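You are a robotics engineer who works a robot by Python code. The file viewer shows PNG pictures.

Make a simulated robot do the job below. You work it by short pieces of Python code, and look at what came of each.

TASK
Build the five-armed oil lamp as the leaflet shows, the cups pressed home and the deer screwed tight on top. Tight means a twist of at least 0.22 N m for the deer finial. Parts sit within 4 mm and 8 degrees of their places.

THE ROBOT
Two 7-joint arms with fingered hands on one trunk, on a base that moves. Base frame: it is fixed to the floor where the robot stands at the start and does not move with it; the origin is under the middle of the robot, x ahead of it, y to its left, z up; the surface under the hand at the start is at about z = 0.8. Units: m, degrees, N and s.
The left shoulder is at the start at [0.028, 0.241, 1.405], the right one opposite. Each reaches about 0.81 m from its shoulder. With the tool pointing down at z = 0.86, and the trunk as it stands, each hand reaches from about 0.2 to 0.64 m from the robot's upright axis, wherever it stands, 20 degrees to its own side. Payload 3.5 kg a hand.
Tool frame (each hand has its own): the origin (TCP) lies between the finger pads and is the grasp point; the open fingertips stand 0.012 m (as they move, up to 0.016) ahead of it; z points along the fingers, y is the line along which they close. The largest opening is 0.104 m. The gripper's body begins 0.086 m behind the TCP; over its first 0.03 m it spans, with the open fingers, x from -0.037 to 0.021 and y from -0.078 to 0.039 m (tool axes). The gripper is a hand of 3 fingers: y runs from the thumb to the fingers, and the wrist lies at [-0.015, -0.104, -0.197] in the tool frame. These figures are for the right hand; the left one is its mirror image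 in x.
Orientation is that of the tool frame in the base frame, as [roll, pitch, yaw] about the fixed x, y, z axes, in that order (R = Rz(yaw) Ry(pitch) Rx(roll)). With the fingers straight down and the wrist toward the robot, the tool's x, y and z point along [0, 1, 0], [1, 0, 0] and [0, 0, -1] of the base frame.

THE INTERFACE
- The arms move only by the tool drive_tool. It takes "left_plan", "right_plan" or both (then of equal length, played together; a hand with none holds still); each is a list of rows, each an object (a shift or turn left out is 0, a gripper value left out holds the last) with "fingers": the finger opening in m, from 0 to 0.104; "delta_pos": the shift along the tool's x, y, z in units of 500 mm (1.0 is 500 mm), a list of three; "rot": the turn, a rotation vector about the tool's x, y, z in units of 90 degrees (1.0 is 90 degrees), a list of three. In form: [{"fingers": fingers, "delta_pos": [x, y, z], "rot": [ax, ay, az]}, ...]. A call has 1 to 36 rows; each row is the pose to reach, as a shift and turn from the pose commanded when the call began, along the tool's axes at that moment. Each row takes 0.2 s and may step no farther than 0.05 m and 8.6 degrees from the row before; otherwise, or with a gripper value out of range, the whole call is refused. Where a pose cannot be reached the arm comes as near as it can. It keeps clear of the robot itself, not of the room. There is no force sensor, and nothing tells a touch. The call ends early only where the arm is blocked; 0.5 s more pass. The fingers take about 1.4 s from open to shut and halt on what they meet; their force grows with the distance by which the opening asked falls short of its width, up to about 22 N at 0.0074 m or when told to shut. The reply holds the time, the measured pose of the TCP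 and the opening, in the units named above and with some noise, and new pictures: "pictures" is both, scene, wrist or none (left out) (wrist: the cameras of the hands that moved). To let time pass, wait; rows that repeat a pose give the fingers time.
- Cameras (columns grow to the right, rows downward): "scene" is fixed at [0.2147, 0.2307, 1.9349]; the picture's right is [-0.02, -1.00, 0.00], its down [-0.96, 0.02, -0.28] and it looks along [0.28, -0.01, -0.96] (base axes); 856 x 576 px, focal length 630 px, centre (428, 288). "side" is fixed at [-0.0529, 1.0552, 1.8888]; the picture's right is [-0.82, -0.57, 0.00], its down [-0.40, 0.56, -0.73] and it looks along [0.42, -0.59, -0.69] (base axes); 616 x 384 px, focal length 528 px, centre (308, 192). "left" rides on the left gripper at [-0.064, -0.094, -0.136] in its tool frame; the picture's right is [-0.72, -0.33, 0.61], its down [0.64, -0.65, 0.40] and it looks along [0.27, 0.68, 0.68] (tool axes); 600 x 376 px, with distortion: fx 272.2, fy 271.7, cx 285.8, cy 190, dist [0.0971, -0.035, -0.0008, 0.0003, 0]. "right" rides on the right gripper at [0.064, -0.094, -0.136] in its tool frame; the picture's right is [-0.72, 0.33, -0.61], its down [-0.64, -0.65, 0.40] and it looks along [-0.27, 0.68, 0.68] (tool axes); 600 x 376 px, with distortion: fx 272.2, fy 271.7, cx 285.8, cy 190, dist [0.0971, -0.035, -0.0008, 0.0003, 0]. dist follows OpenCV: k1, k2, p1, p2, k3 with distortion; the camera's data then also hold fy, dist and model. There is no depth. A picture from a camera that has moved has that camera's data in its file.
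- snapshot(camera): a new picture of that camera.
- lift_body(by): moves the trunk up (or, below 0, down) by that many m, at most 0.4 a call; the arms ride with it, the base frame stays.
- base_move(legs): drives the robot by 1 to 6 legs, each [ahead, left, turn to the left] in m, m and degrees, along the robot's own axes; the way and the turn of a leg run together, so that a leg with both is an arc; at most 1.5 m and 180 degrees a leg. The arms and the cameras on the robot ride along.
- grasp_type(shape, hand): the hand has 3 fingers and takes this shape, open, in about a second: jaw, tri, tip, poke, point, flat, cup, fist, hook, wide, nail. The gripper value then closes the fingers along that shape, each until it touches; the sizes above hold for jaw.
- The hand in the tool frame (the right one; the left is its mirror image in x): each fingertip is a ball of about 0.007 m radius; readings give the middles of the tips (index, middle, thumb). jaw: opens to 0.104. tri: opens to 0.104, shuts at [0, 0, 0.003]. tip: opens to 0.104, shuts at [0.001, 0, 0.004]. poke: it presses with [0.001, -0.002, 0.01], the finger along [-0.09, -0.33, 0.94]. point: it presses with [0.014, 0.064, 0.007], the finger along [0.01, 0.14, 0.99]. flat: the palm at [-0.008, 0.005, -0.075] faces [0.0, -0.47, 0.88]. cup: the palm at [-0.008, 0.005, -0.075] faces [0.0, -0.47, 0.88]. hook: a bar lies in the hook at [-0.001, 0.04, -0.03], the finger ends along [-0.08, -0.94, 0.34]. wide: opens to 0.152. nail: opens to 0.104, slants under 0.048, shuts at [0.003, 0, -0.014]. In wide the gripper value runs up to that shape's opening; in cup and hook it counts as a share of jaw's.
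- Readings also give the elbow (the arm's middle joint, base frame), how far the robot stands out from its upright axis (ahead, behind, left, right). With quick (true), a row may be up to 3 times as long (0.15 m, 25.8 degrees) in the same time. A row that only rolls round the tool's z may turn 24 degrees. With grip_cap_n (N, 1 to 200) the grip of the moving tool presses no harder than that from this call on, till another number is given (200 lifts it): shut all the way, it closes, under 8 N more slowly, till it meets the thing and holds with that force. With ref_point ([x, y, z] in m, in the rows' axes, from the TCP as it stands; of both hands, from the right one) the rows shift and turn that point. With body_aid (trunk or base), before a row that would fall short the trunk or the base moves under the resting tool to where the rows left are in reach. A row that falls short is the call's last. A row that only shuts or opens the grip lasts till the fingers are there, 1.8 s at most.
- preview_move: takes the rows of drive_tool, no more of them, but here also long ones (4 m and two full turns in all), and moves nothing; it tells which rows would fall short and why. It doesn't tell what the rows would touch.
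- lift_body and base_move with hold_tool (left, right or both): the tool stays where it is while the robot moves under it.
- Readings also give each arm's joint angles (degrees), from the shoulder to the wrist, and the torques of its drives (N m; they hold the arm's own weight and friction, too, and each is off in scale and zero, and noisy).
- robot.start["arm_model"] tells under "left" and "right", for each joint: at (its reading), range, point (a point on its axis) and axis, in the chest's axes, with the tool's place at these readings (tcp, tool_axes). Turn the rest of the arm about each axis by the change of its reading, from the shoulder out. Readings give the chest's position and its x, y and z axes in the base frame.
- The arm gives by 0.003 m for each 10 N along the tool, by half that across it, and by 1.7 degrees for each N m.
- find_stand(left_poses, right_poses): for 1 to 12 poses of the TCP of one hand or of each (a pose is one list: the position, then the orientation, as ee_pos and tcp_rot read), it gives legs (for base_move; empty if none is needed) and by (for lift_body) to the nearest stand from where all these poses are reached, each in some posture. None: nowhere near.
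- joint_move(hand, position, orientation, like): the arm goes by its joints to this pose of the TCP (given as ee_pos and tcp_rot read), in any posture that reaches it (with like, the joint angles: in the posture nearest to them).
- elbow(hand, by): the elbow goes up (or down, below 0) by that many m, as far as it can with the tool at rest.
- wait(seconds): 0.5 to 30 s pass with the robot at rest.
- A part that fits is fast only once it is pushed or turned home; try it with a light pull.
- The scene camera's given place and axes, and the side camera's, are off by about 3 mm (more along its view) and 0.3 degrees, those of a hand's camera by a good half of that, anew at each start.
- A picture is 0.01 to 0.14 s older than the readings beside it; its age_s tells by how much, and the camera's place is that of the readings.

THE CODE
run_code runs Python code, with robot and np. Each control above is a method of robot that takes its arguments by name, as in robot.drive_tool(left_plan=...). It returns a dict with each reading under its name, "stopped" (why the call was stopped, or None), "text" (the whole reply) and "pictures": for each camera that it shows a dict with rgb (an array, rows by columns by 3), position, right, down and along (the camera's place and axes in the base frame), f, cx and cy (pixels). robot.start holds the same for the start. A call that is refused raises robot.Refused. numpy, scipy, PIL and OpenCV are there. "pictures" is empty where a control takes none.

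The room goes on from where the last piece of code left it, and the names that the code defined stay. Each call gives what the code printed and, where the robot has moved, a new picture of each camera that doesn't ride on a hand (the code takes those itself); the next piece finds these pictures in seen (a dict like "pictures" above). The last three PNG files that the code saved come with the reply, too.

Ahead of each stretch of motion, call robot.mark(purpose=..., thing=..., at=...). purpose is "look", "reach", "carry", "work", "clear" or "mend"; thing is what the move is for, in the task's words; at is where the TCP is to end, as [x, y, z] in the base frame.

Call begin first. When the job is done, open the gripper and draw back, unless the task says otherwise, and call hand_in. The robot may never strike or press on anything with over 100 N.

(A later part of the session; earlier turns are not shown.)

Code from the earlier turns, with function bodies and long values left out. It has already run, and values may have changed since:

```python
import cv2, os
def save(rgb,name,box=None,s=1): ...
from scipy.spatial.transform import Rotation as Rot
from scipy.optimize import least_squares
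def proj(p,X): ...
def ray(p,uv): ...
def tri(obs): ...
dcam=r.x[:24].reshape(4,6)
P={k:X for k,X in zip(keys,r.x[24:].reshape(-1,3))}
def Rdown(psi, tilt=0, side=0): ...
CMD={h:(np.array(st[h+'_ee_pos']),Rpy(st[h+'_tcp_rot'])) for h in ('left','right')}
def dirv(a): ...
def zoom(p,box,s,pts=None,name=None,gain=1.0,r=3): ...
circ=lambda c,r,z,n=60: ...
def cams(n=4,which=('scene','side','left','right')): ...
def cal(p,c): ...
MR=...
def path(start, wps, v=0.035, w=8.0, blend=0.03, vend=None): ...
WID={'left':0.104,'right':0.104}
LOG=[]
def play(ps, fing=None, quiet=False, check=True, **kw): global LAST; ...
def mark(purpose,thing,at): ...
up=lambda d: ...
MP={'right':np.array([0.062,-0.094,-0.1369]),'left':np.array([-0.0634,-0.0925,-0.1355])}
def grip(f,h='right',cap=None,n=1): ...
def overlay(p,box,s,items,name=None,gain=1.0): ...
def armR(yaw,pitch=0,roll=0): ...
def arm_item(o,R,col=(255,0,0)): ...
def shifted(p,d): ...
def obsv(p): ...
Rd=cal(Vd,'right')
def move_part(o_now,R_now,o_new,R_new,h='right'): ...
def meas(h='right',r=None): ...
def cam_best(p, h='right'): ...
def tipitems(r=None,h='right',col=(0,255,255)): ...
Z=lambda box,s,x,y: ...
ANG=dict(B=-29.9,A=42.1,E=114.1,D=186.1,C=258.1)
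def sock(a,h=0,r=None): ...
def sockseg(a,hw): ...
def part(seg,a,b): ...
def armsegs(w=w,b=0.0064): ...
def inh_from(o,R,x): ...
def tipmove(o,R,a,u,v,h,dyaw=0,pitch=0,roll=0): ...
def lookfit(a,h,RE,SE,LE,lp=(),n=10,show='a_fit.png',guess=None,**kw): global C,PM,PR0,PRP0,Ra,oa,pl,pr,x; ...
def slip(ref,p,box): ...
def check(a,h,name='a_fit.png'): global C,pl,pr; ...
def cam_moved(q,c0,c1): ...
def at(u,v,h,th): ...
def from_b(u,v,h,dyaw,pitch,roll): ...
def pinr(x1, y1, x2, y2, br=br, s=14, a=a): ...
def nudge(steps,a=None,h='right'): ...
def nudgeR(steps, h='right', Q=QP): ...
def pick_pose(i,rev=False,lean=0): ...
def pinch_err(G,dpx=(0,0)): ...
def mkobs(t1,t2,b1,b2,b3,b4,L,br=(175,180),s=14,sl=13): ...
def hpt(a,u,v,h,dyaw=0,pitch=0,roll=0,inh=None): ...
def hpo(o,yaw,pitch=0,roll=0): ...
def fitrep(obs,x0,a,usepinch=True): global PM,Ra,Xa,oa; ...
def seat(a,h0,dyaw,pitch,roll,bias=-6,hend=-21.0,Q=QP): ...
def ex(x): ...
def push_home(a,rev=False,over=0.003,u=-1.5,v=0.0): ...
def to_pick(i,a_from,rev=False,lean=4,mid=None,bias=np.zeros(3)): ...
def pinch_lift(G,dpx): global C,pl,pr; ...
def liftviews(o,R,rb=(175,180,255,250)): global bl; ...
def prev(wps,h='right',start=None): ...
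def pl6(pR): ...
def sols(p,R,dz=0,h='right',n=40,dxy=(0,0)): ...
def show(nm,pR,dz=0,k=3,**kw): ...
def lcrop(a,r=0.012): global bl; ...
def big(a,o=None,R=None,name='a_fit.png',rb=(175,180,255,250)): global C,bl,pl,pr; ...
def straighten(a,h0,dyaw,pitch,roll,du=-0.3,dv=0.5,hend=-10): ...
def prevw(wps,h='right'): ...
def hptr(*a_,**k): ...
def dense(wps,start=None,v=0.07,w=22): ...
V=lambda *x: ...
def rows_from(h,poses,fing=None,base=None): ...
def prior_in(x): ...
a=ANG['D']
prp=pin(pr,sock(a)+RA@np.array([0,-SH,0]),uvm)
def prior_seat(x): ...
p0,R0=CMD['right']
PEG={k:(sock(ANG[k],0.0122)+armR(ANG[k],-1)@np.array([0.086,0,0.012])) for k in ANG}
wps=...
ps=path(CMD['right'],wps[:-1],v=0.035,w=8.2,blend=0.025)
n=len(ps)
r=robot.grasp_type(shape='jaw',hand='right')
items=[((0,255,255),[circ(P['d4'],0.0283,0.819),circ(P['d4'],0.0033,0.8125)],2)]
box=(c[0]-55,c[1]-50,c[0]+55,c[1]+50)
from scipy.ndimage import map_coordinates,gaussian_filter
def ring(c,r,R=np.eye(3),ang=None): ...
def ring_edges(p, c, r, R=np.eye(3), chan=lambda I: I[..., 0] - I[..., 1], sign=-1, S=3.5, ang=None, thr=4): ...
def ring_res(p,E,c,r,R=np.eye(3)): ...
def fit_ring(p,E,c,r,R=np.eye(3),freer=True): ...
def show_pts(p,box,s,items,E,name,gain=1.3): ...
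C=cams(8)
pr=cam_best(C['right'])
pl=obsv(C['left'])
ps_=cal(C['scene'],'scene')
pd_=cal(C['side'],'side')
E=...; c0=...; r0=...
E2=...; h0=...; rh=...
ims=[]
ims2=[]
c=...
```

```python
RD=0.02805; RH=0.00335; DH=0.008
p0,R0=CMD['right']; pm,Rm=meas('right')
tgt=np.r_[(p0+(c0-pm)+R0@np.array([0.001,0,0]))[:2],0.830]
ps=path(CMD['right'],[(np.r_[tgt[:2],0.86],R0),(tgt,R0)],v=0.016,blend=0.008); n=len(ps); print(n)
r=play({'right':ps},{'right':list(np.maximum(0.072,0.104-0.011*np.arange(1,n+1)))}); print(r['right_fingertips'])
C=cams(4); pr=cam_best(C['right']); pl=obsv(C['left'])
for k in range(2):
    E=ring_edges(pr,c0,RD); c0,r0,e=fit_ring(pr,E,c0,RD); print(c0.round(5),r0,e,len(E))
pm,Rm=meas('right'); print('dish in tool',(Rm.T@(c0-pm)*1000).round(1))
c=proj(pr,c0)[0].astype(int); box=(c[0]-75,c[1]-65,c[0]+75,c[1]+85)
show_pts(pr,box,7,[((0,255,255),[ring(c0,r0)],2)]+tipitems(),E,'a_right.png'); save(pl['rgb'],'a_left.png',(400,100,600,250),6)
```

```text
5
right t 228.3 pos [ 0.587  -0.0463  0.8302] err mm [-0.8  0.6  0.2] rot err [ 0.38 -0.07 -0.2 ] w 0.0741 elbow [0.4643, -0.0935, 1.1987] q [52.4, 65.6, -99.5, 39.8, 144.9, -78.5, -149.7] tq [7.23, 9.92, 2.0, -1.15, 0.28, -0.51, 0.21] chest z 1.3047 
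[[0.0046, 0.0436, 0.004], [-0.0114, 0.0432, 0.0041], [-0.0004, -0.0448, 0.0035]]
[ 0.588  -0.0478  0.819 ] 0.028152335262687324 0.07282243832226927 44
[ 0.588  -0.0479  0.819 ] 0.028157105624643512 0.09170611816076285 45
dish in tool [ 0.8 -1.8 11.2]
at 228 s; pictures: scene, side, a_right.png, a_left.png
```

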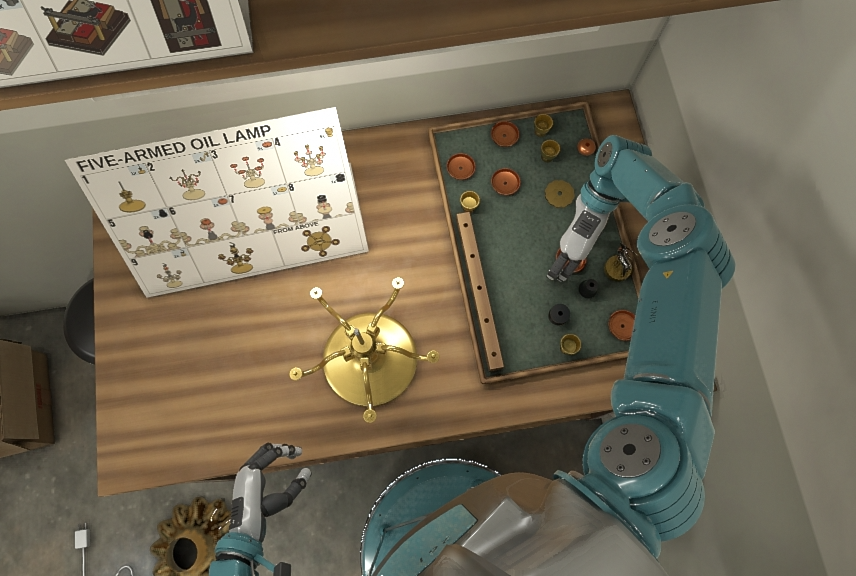

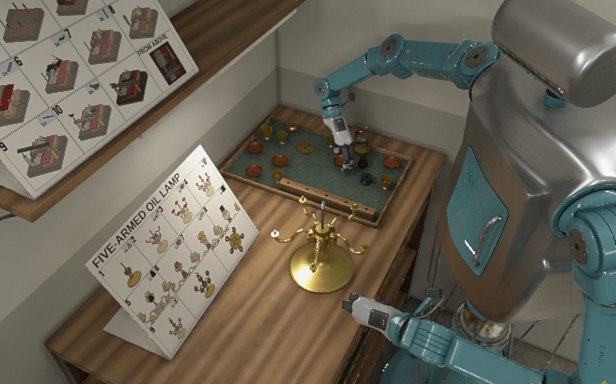

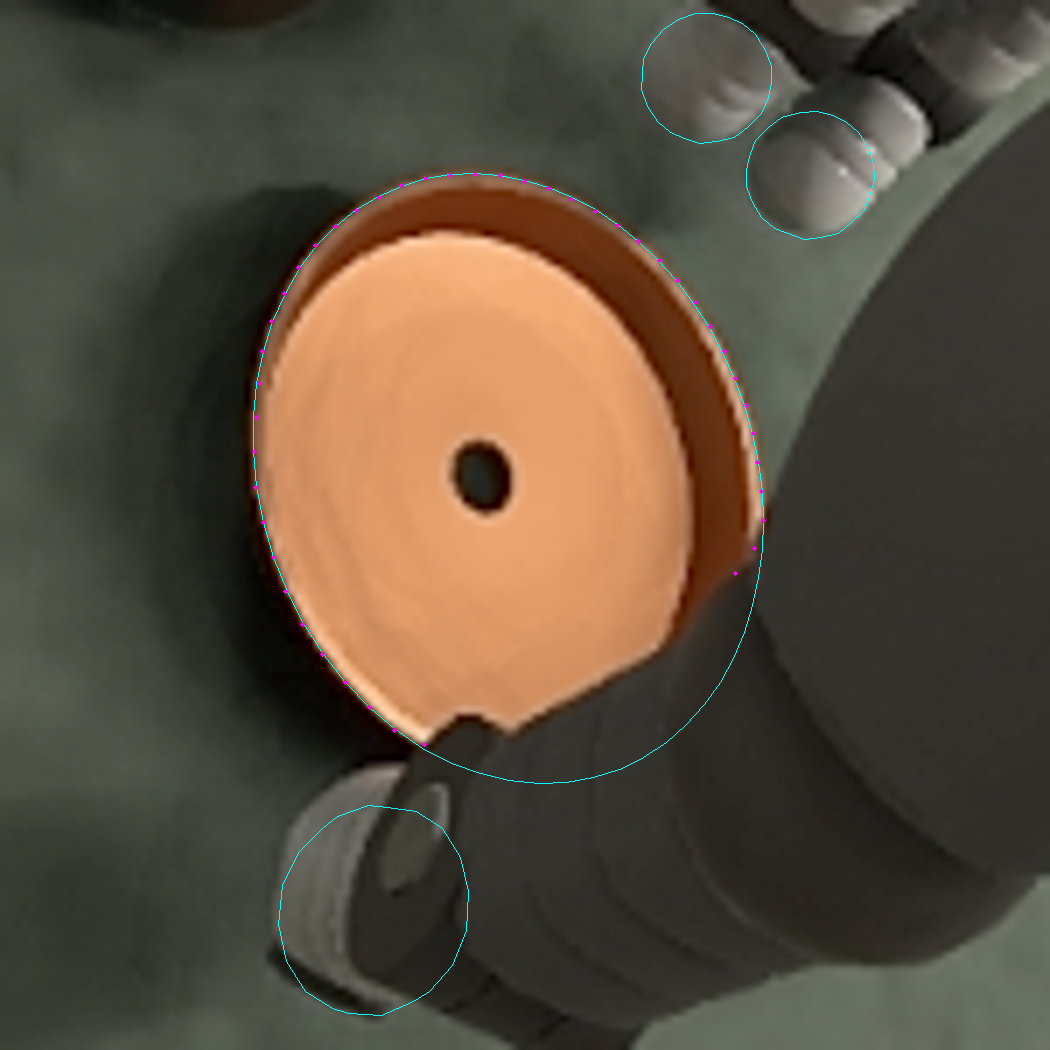

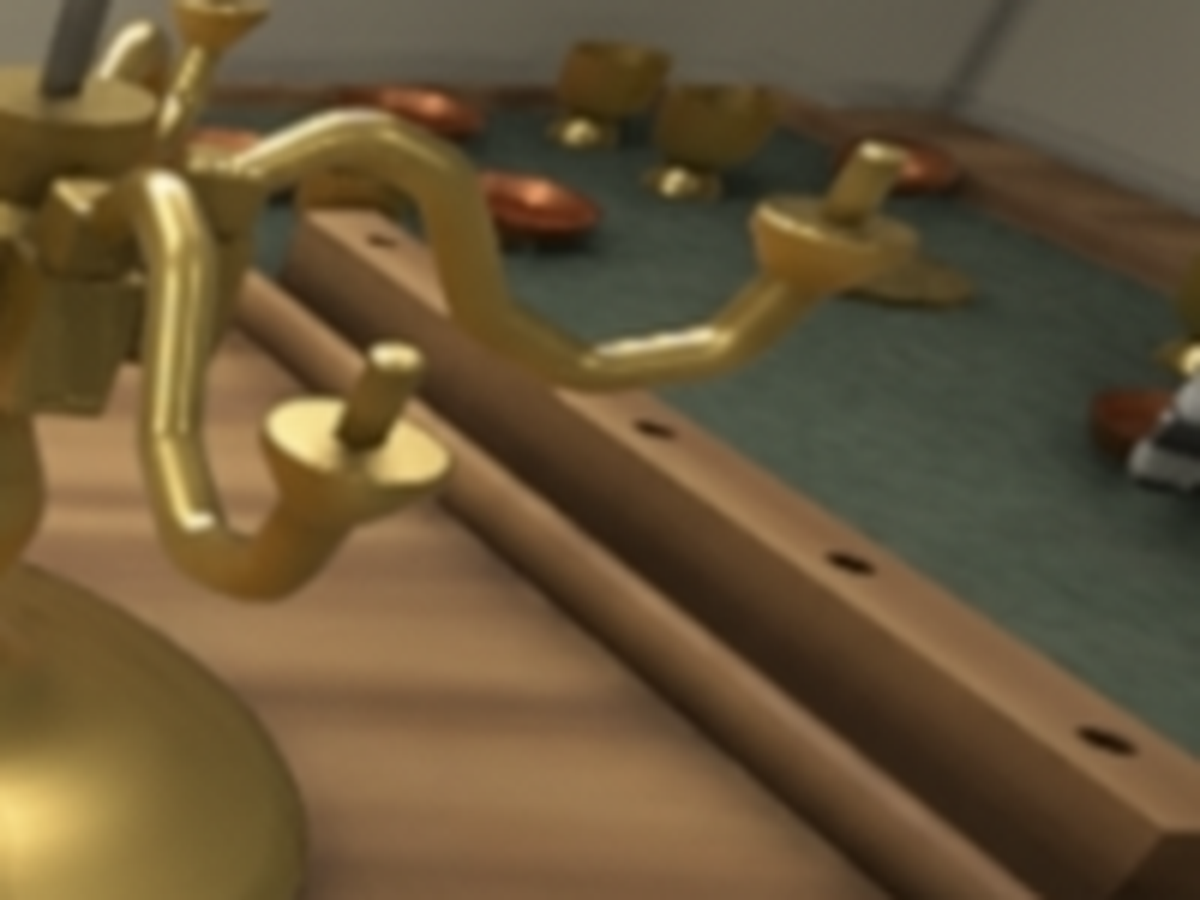

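```python
p0,R0=CMD['right']
p1=p0+R0@np.array([0.002,-0.0018,0.0085])
mark('reach','dish',p1)
r=play({'right':[(p0+R0@np.array([0.0015,-0.0014,0.005]),R0),(p1,R0)]},{'right':[0.069,0.065]},check=False)
r=grip(0.045,cap=8)
ps=[(p1+up(d),R0) for d in (0.004,0.012,0.025)]
mark('carry','dish',ps[-1][0])
r=play({'right':ps},check=False); print(r['right_fingertips'])
C=cams(6); pr=cam_best(C['right']); pl=obsv(C['left'])
c1=c0+up(0.025)
c=proj(pr,c1)[0].astype(int); box=(c[0]-75,c[1]-65,c[0]+75,c[1]+85)
overlay(pr,box,7,[((0,255,255),[ring(c1,r0)],2)]+tipitems(),'a_right.png',gain=1.3); save(pl['rgb'],'a_left.png',(540,120,600,210),10)
```

```text
right t 229.3 pos [ 0.5881 -0.0504  0.8222] err mm [-0.1 -0.9  0.7] rot err [ 0.32 -0.04 -0.2 ] w 0.066 elbow [0.4616, -0.0859, 1.1929] q [50.5, 63.2, -98.9, 34.9, 145.9, -79.9, -151.8] tq [6.97, 9.13, 2.21, -1.67, 0.29, -0.72, 0.16] chest z 1.3047 
right t 230.6 pos [ 0.5882 -0.0502  0.8221] err mm [ 0.  -0.7  0.6] rot err [ 0.32 -0.04 -0.19] w 0.0481 elbow [0.4616, -0.0859, 1.1929] q [50.6, 63.2, -98.9, 35.0, 145.9, -79.9, -151.8] tq [6.88, 9.62, 2.07, -1.52, 0.33, -0.64, 0.19] chest z 1.3047 
tips [[0.0061, 0.0298, 0.0033], [-0.0112, 0.0303, 0.0038], [0.0003, -0.0311, 0.0026]]
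right t 231.5 pos [ 0.5878 -0.0518  0.8471] err mm [-0.4 -2.3  0.6] rot err [ 0.26 -0.12 -0.32] w 0.0477 elbow [0.4566, -0.1124, 1.2126] q [49.3, 69.8, -90.0, 45.4, 138.1, -79.3, -145.9] tq [6.57, 9.75, 2.8, -1.35, 0.42, -0.71, 0.15] chest z 1.3049 
[[0.0061, 0.0298, 0.0033], [-0.0112, 0.0303, 0.0038], [0.0002, -0.0322, 0.0033]]
at 232 s; pictures: scene, side, a_right.png, a_left.png
```

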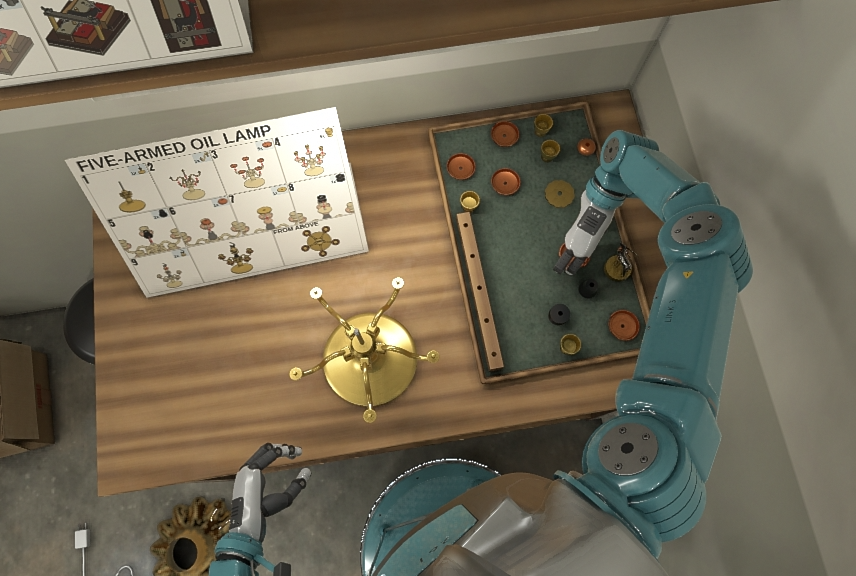

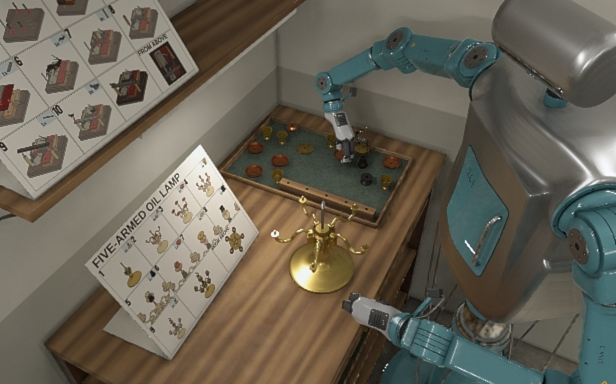

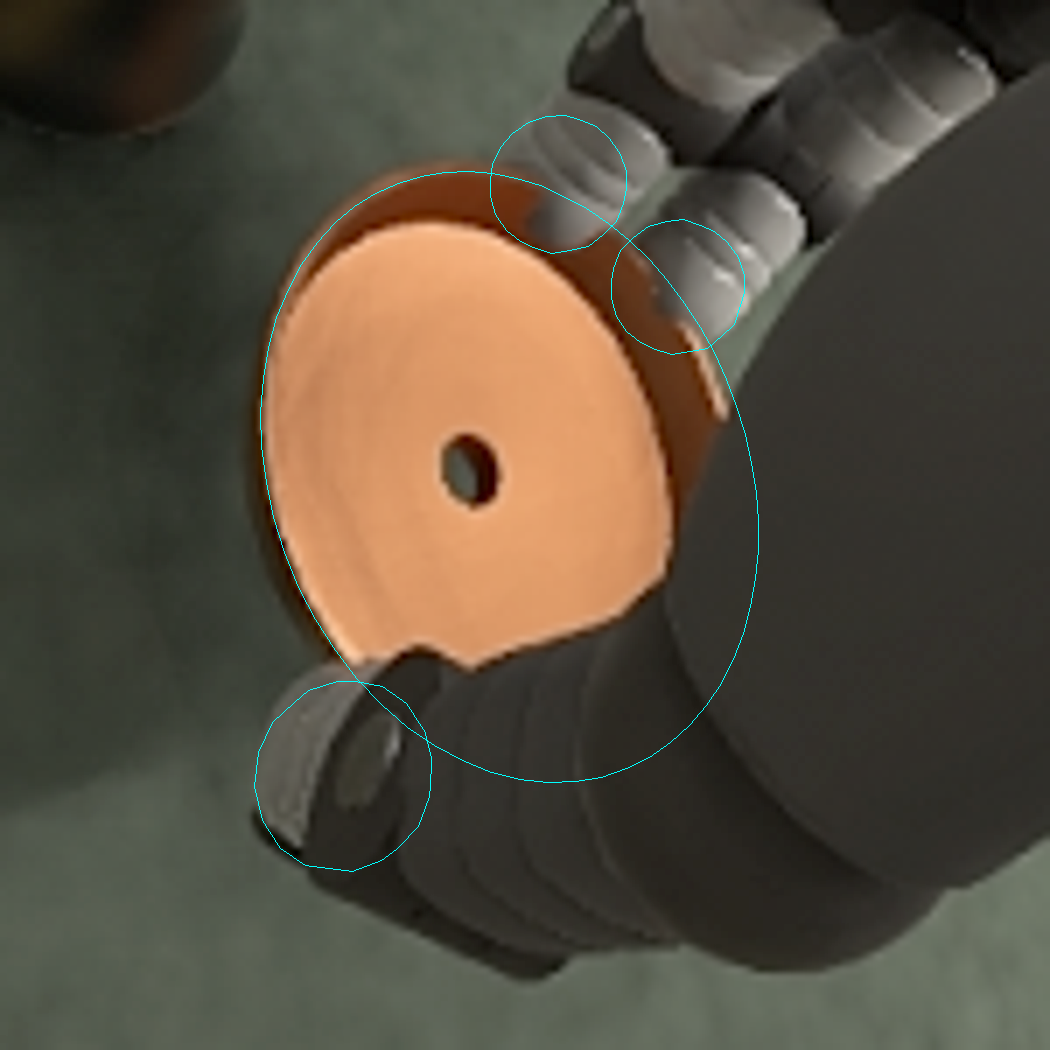

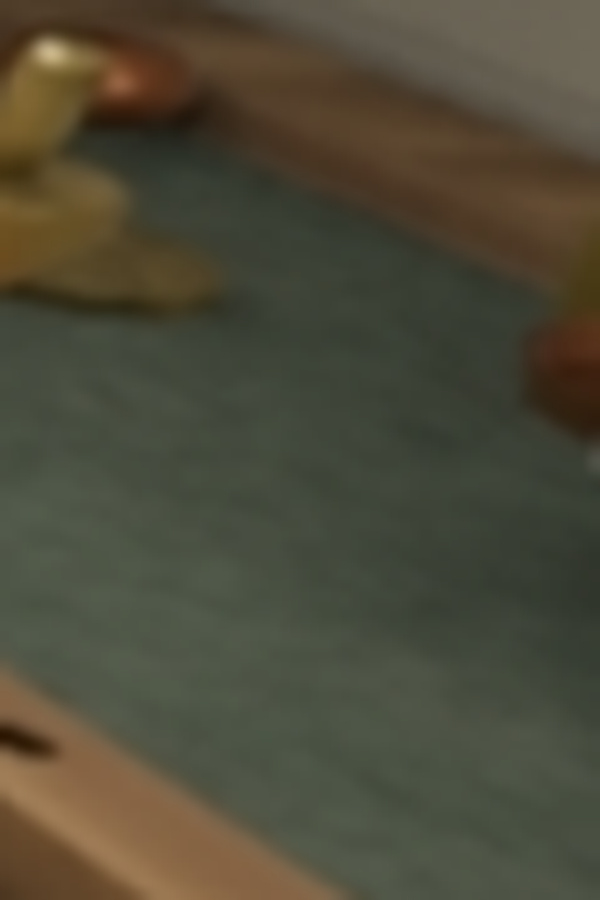

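```python
DB=np.array([-0.001,0,0.013])   # dish bottom centre in the tool frame
p0,R0=CMD['right']; k='D'; Rp=Rdown(145)
def at_peg(k,h,Rp,d=(0,0),X=None): return (PEG[k]+np.array([d[0],d[1],h])/1000-Rp@(DB if X is None else X),Rp)
wps=[(p0+V(-0.005,0.008,0.04),R0),(V(0.47,0.10,0.985),Rp),(V(0.335,0.26,1.012),Rp),at_peg(k,30,Rp),at_peg(k,7,Rp)]
ps=path(CMD['right'],wps,v=0.035,w=8,blend=0.018); print(len(ps))
ps=ps[:-1]+[at_peg(k,10,Rp),ps[-1]] if ps[-2][0][2]-ps[-1][0][2]>0.008 else ps
mark('carry','dish',ps[-1][0])
r=play({'right':ps}); print(r['right_fingertips'])
def pegitems(k): return [((0,255,0),[ring(PEG[k],0.00275),ring(PEG[k]-up(0.0125),0.01)],2)]
def dishviews(k):
    global C,pr,pl,br_,bl_
    C=cams(8); pr=cam_best(C['right']); pl=obsv(C['left']); pm,Rm=meas('right'); B=pm+Rm@DB; n=-Rm[:,2]; Rd=Rm@np.diag([1,-1,-1.])
    it=[((0,255,255),[ring(B+0.0105*n,RD,Rd),ring(B+0.0025*n,RH,Rd)],2)]+pegitems(k)
    c=proj(pr,B)[0].astype(int); br_=(c[0]-70,c[1]-65,c[0]+70,c[1]+65); overlay(pr,br_,8,it,'a_right.png',gain=1.2)
    c=proj(pl,PEG[k])[0].astype(int); W=int(0.045*272/np.linalg.norm(PEG[k]-pl['position'])*1.15); bl_=(c[0]-W,c[1]-int(W*.8),c[0]+W,c[1]+int(W*.7)); s=int(600/W); overlay(pl,bl_,s,it,'a_left.png',gain=1.3); print(br_,bl_,s)
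dishviews(k); save(pr['rgb'],'a_fit.png',None,2)
```

```text
17
right t 235.4 pos [0.2991 0.3143 0.9762] err mm [ 0.  -0.2  1.2] rot err [ 0.09  0.2  -0.29] w 0.0477 elbow [0.4908, 0.0073, 1.2074] q [67.9, 48.6, -86.8, 120.8, 88.7, -53.4, -37.1] tq [9.46, 1.46, 4.74, 2.88, 0.33, 0.58, 0.21] chest z 1.3032 
[[0.0061, 0.0298, 0.0033], [-0.0099, 0.0311, 0.003], [0.0002, -0.0322, 0.0033]]
(np.int64(195), np.int64(183), np.int64(335), np.int64(313)) (np.int64(408), np.int64(113), np.int64(524), np.int64(199)) 10
at 235 s; pictures: scene, side, a_right.png, a_left.png, a_fit.png
```

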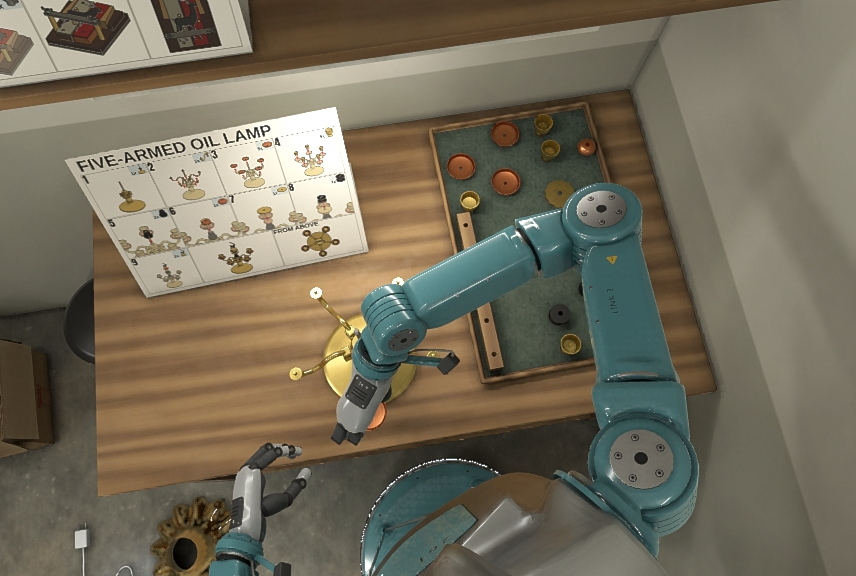

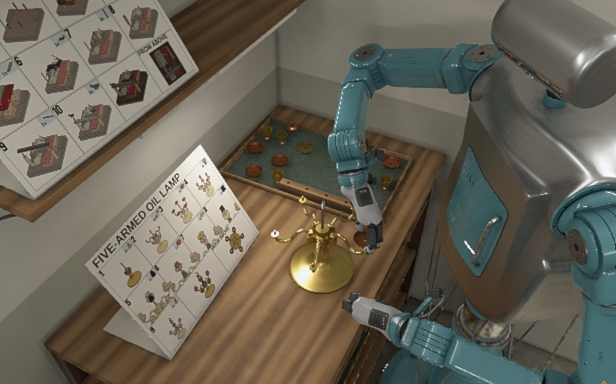

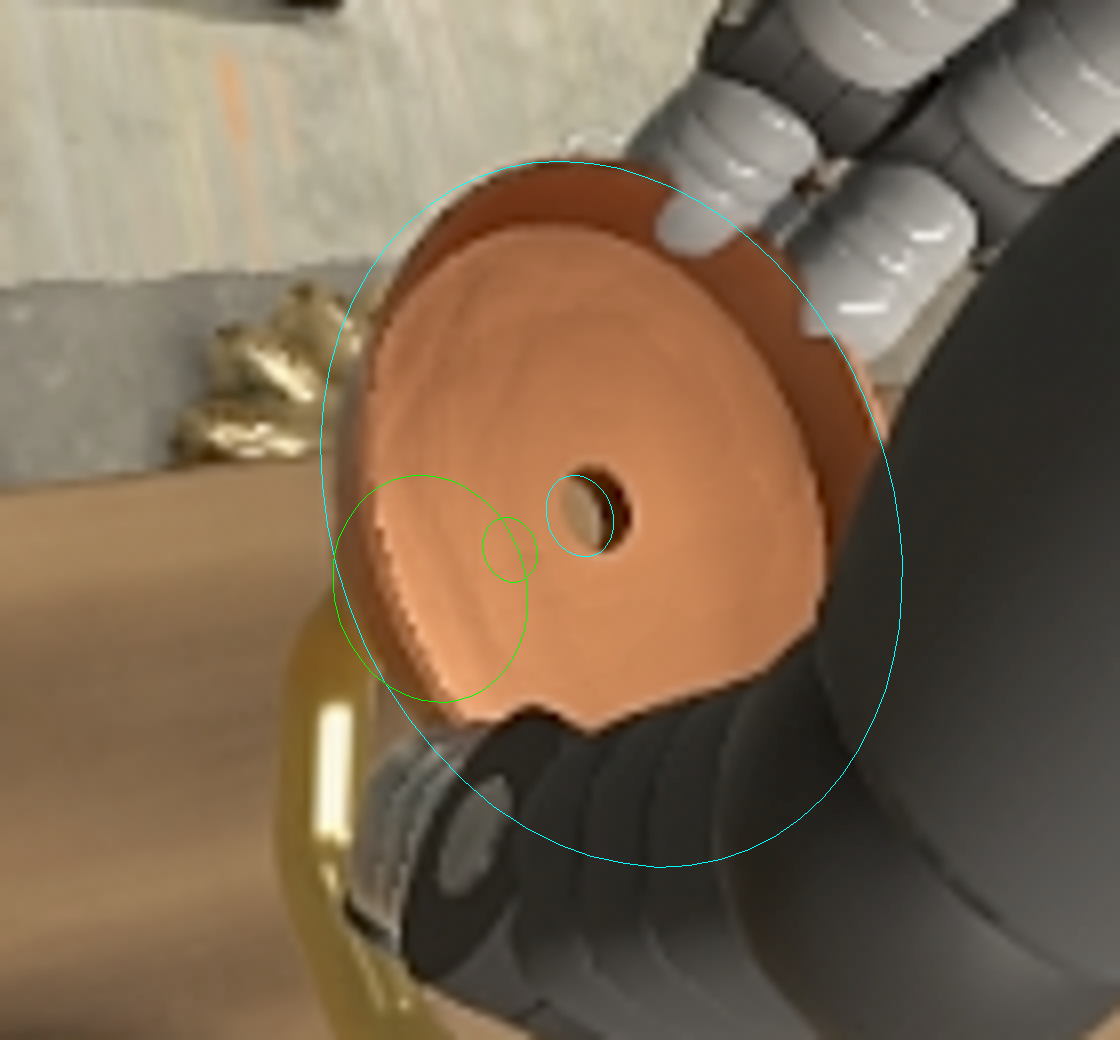

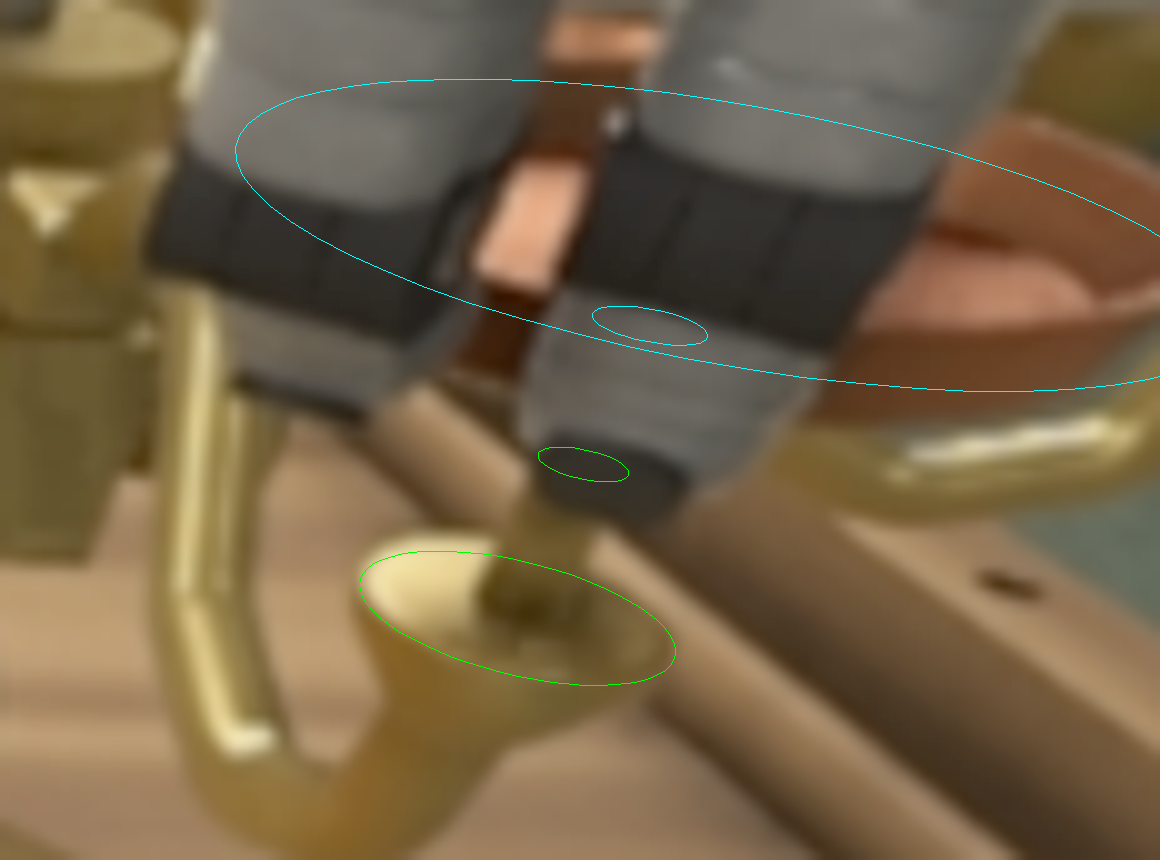

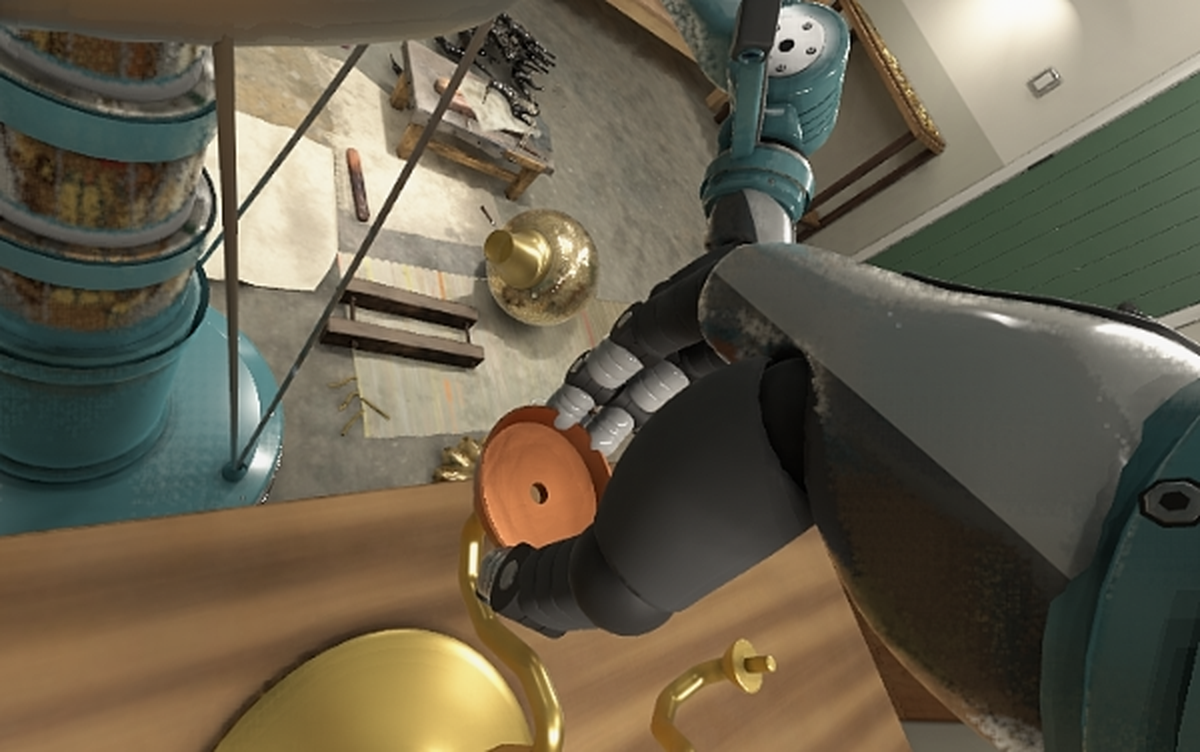

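```python
L=[l for l in LOG if abs(l[-1]-225.8)<0.2][0]; pm_,Rm_=np.array(L[1]),Rot.from_euler('xyz',L[2],degrees=True).as_matrix()
q=dict(pr); q['position']=pm_+Rm_@MP['right']; q['right'],q['down'],q['along']=(Rm_@MR['right']).T; q=cal(q,'right')
rimE=np.array([Z((169,216),10,*u) for u in [(555,130),(762,201),(902,497),(823,724),(588,852),(380,765),(259,478),(325,258)]])
cR,rR,e=fit_ring(q,rimE,V(0.5889,-0.0486,0.819),0.028); print(cR,rR,e)
flE=np.array([Z((169,216),10,*u) for u in [(545,197),(700,250),(820,490),(760,702),(560,803),(420,772),(290,390),(340,290),(430,220),(790,350)]])
s=least_squares(lambda x:ring_res(q,flE,cR-up(x[0]/1000),x[1]/1000),[6,24]); print('floor ring depth, r',s.x,s.fun.round(2))
DF,RF=s.x/1000
hE=Z((169,216),10,558,490)[None]
s=least_squares(lambda x:(proj(q,cR-up(x[0]/1000))[0]-hE[0]),[8]); print('hole depth',s.x,s.fun)
W=58; zoom(pl,(bl_[0]+10,bl_[1]-5,bl_[0]+135,bl_[1]+60),10,name='a_left.png',gain=1.5); print(bl_)
```

```text
[ 0.5889 -0.0465  0.819 ] 0.02801877055235217 0.08581296829690901
floor ring depth, r [ 6.3703 24.2832] [-0.15 -0.02 -0.36 -0.1  -0.4   0.14 -0.04  0.29  0.15  0.49]
hole depth [8.0046] [0.0153 0.032 ]
(np.int64(408), np.int64(113), np.int64(524), np.int64(199))
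at 235 s; pictures: a_left.png
```

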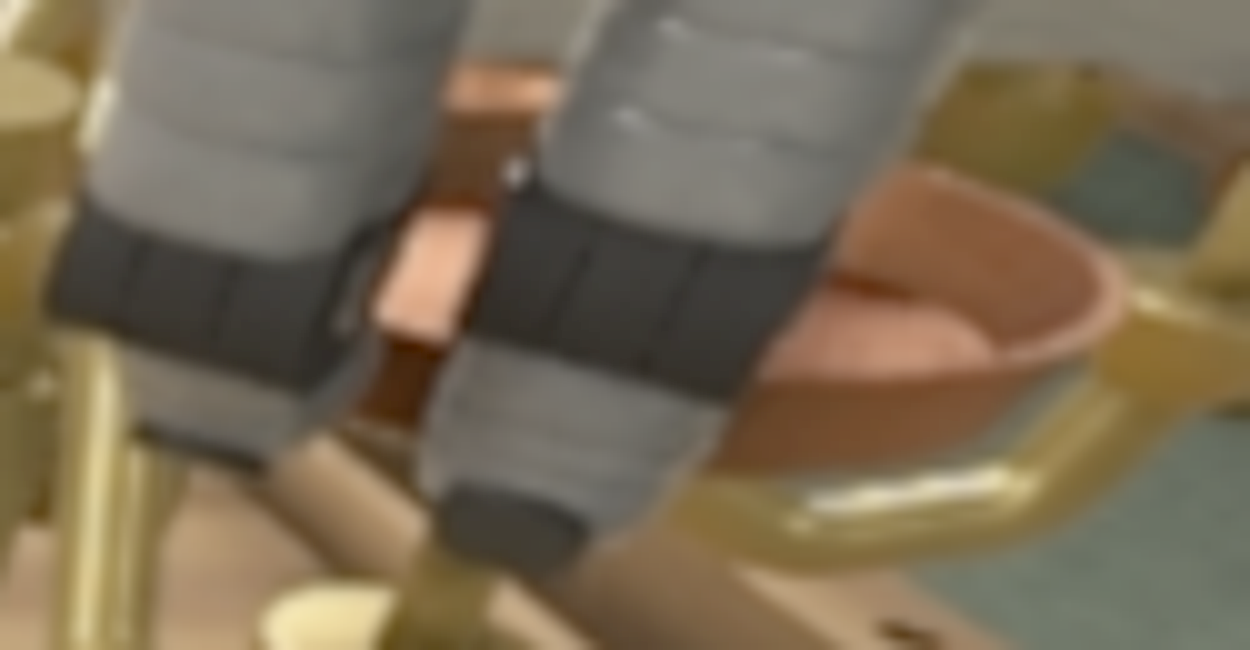

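```python
def tiltR(ax,ay): return Rot.from_rotvec(np.radians([ax,ay,0])).as_matrix()
def ring_px(p,E,c,r,R):
    U=proj(p,ring(c,r,R,np.arange(0,360,2.))); out=[]
    for u in E:
        i=np.argmin(((U-u)**2).sum(1)); t=U[(i+1)%180]-U[i-1]; t/=np.linalg.norm(t); out.append(t[0]*(u-U[i])[1]-t[1]*(u-U[i])[0])
    return np.array(out)
def fit_dish(Lpts=(),pins=(),x0=None,sd=1.2):
    # hole-top centre H, tilt, and the right camera's offset
    global Hd,Rd,prp,dcam
    pm,Rm=meas('right'); n=-Rm[:,2]
    H0=pm+Rm@HT[0]; R0_=Rm@HT[1]
    H,R,d=H0,R0_,np.zeros(3)
    for rep in range(2):
        q=shifted(pr,d)
        Eh=ring_edges(q,H,RH,R,chan=lambda I:I[...,0]-I[...,1]+0.5*I[...,0],sign=1,S=3.0 if rep==0 else 1.5,ang=np.arange(0,360,15.))
        ac=np.degrees(np.arctan2(*(R.T@(q['position']-H))[[1,0]]))
        Ef=ring_edges(q,H+R[:,2]*(DH-DF),RF,R,chan=lambda I:I[...,1],sign=-1,S=5 if rep==0 else 2,ang=ac+np.arange(100,290,6.))
        Ef=Ef[[pr['rgb'][int(u[1]),int(u[0])].astype(int)@[1,0,-1]>35 for u in Ef]]
        def f(x):
            H=H0+x[:3]/1000; R=tiltR(*x[3:5])@R0_; d=x[5:8]/1000; q=shifted(pr,d); n=R[:,2]
            o=[ring_px(q,Eh,H,RH,R)/0.5,ring_px(q,Ef,H+n*(DH-DF),RF,R)/0.4,x[5:8]/sd,(x[:3]-x[5:8])/3.0,x[3:5]/10]
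            if len(Lpts): o.append(ring_px(pl,np.array(Lpts),H+n*DH,RD-0.0003,R)/0.5)
            for X,u,sg in pins: o.append((proj(q,X)[0]-u)/sg)
            return np.concatenate(o)
        s=least_squares(f,np.zeros(8),loss='soft_l1'); x=s.x; H=H0+x[:3]/1000; R=tiltR(*x[3:5])@R0_; d=x[5:8]/1000
    Hd,Rd,prp,dcam=H,R,shifted(pr,d),d
    print('cam offset',(d*1000).round(1),'hole in tool',(Rm.T@(H-d-pm)*1000).round(1),'normal in tool',np.degrees(Rm.T@R[:,2])[:2].round(1),'rms',np.sqrt(np.mean(s.fun**2)).round(2))
    return np.vstack([Eh,Ef])
def dish_items(H,R): n=R[:,2]; return [((0,255,255),[ring(H+n*DH,RD,R),ring(H+n*(DH-DF),RF,R),ring(H,RH,R)],3)]
HT=(np.array([-0.0012,0.0,0.0085]),Rot.from_euler('y',0,degrees=True).as_matrix()@np.diag([1,-1,-1.]))
Lp=[Z((418,108),10,*u) for u in [(920,170),(1040,207),(1127,295),(1060,356),(850,376),(410,336),(500,110)]]
c=proj(pr,PEG['E'])[0].astype(int); overlay(pr,(c[0]-30,c[1]-25,c[0]+30,c[1]+25),14,pegitems('E'),'a_fit.png'); print(c[0]-30,c[1]-25)
E=fit_dish(Lp)
print('hole - peg',((Hd-PEG['D'])*1000).round(1),'tilt',np.degrees(Rd[:2,2]).round(1))
show_pts(prp,br_,8,dish_items(Hd,Rd)+pegitems('D')+[arm_item(sock(ANG['D'],0.0122),armR(ANG['D'],-1))],E,'a_right.png'); overlay(pl,(418,108,543,195),10,dish_items(Hd,Rd)+pegitems('D'),'a_left.png',gain=1.3)
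```

```text
356 311
cam offset [ 0.6 -0.   2.2] hole in tool [-1.9  1.1 10.1] normal in tool [-3.7  1.1] rms 0.6
hole - peg [ 0.3  1.2 13.3] tilt [1.5 3.6]
at 235 s; pictures: a_fit.png, a_right.png, a_left.png
```

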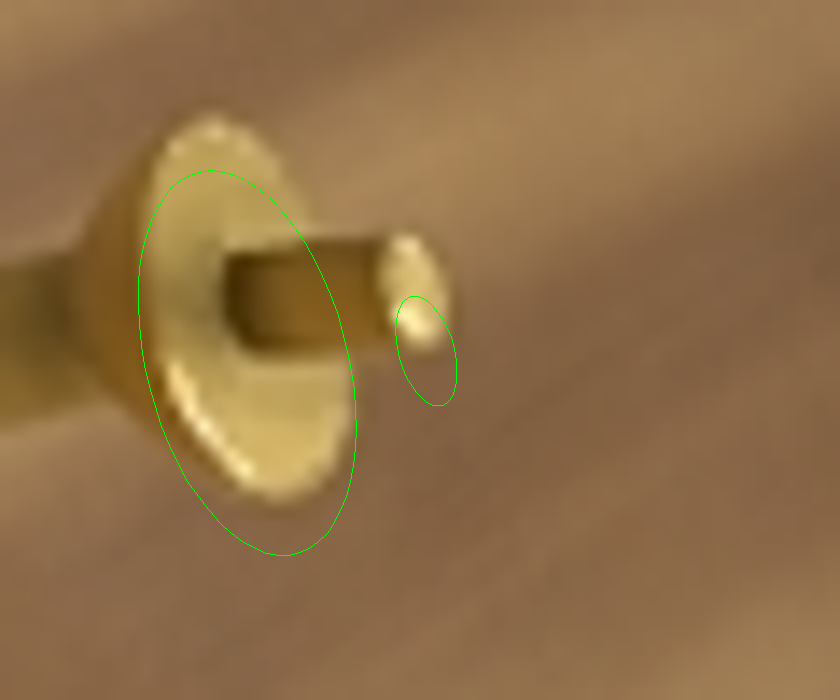

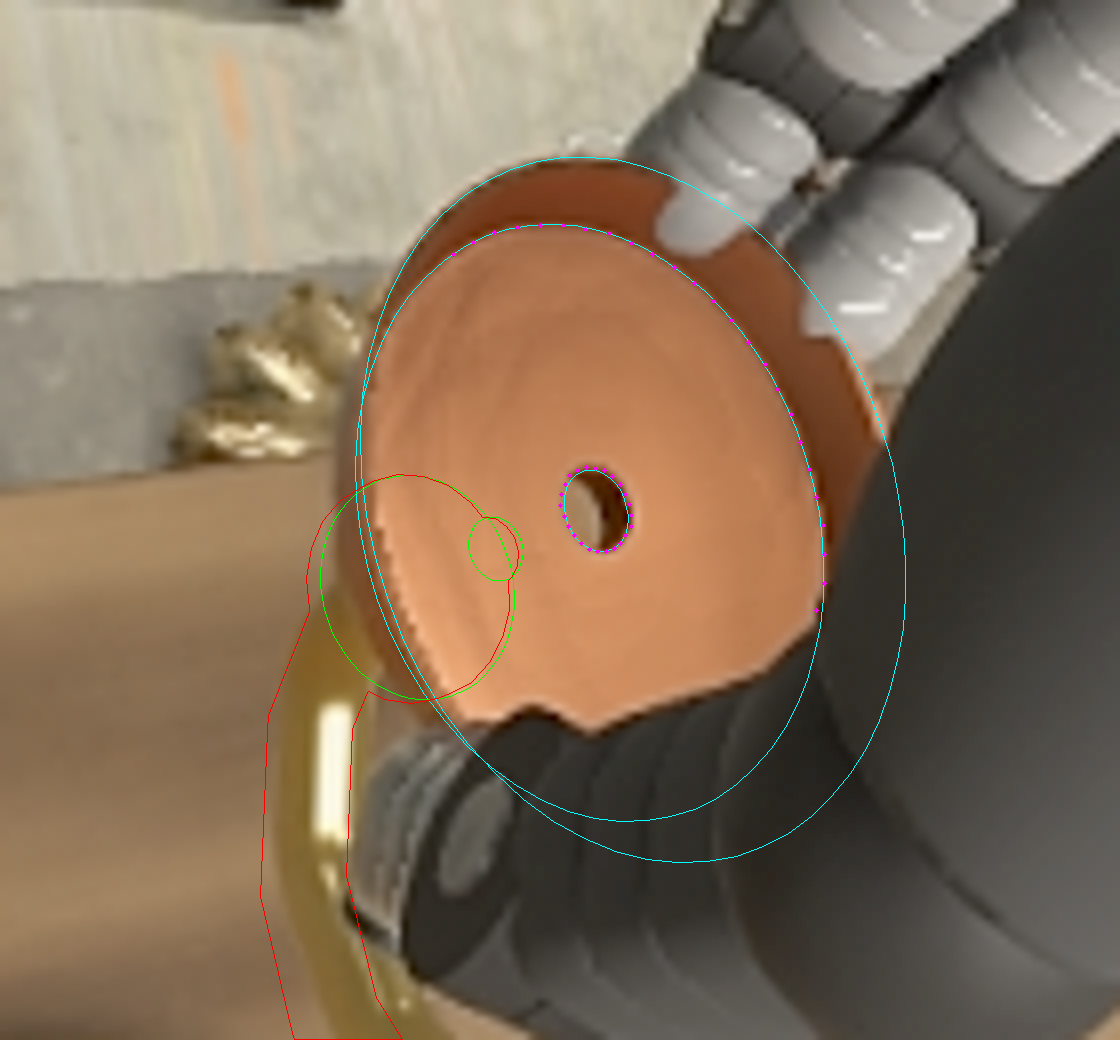

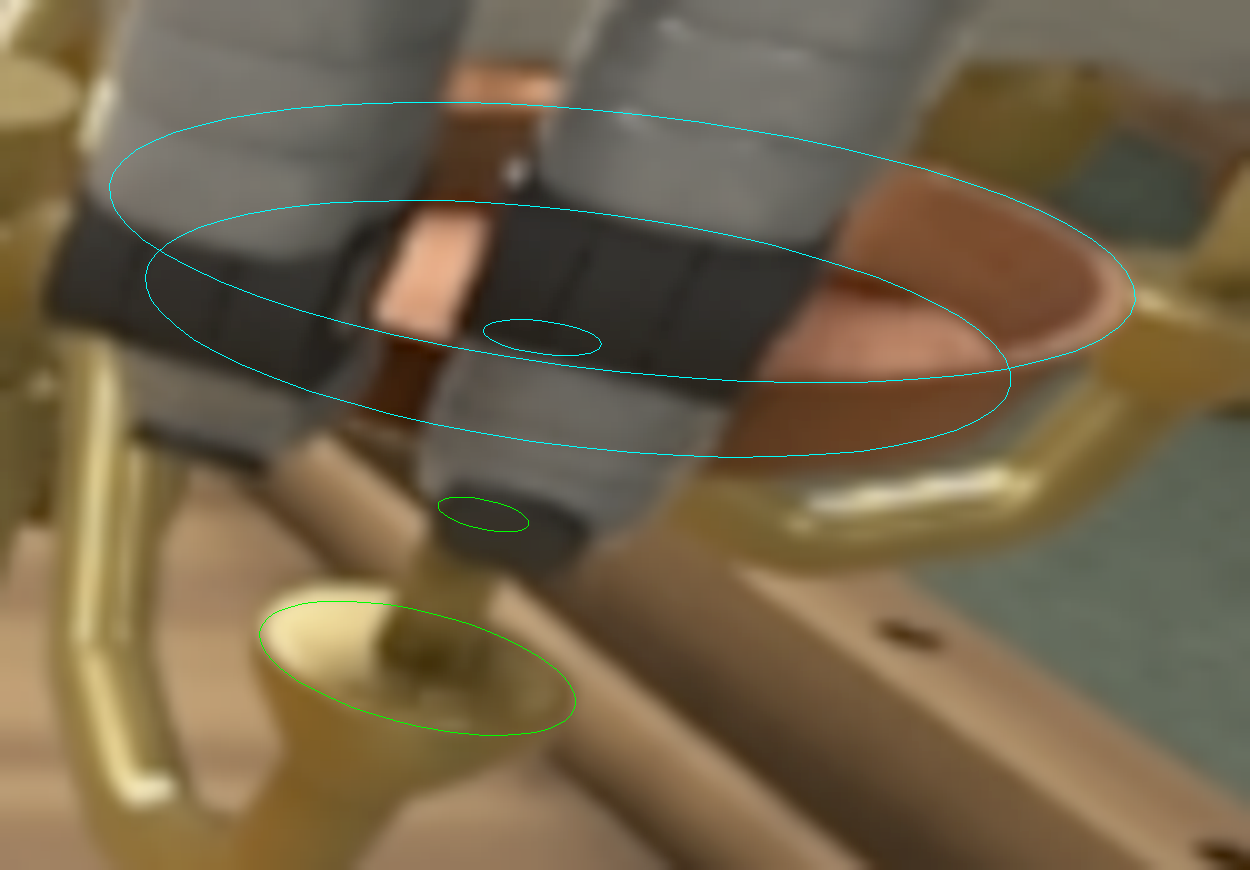

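```python
E=fit_dish(Lp,pins=[(PEG['E'],Z((356,311),14,415,290),1.5),(PEG['E']-up(0.0125),Z((356,311),14,245,308),1.5)])
print('hole - peg',((Hd-PEG['D'])*1000).round(1),'tilt',np.degrees(Rd[:2,2]).round(1))
show_pts(prp,(170,200,330,376),6,dish_items(Hd,Rd)+pegitems('D')+[arm_item(sock(ANG['D'],0.0122),armR(ANG['D'],-1))],E,'a_fit.png')
```

```text
cam offset [ 2.5 -1.1  1.1] hole in tool [-1.8  0.8  9.7] normal in tool [-3.8  1.2] rms 0.64
hole - peg [ 2.2 -0.2 12.6] tilt [1.4 3.7]
at 235 s; pictures: a_fit.png
```

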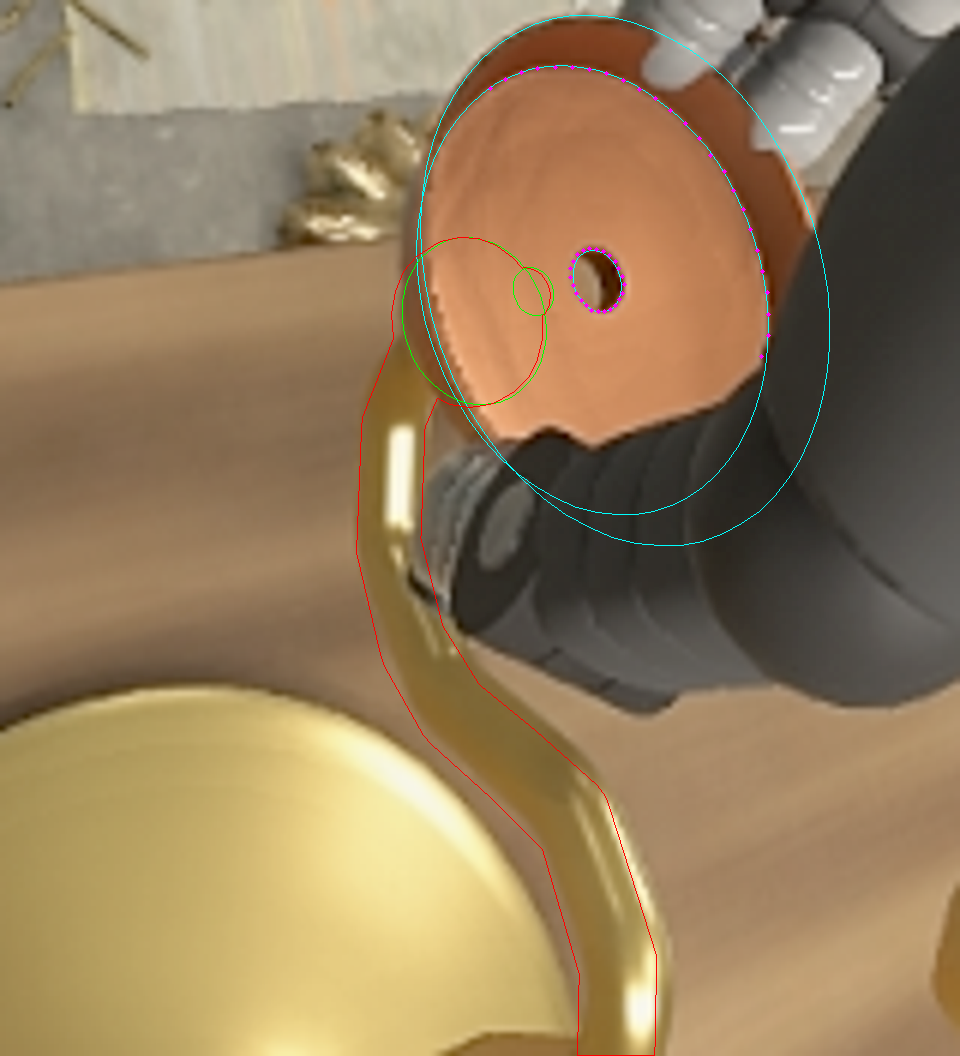

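```python
def dishmove(k,d,Rn=None):
    return move_part(Hd,Rd,PEG[k]+np.array(d)/1000,Rd if Rn is None else Rn)
def holeview(k,it=True,s=30):
    global C,pr,pl,bh
    C=cams(8); pr=cam_best(C['right']); pl=obsv(C['left']); pm,Rm=meas('right')
    c=np.round(proj(pr,pm+Rm@HT[0])[0]).astype(int); bh=(c[0]-14,c[1]-14,c[0]+14,c[1]+14)
    A=zoom(pr,bh,s,gain=1.3); B=zoom(pr,(c[0]-70,c[1]-60,c[0]+70,c[1]+80),6,gain=1.2); save(np.hstack([A,B]),'a_right.png')
    overlay(pl,bl_,int(1200/(bl_[2]-bl_[0])),pegitems(k),'a_left.png',gain=1.3)
pm,Rm=meas('right'); HT=(Rm.T@(Hd-dcam-pm),Rm.T@Rd)
ps=[dishmove('D',(0,0,7)),dishmove('D',(0,0,3.3))]
mark('carry','dish',ps[-1][0])
r=play({'right':ps},check=False); holeview('D')
```

```text
right t 236.3 pos [0.2978 0.314  0.9673] err mm [ 1.  -0.6  1.6] rot err [ 0.11  0.2  -0.21] w 0.0477 elbow [0.4918, 0.0076, 1.2021] q [66.8, 48.2, -87.4, 120.2, 87.5, -52.5, -37.4] tq [9.39, 1.75, 4.62, 2.41, 0.36, 0.48, 0.16] chest z 1.3032
at 236 s; pictures: scene, side, a_right.png, a_left.png
```

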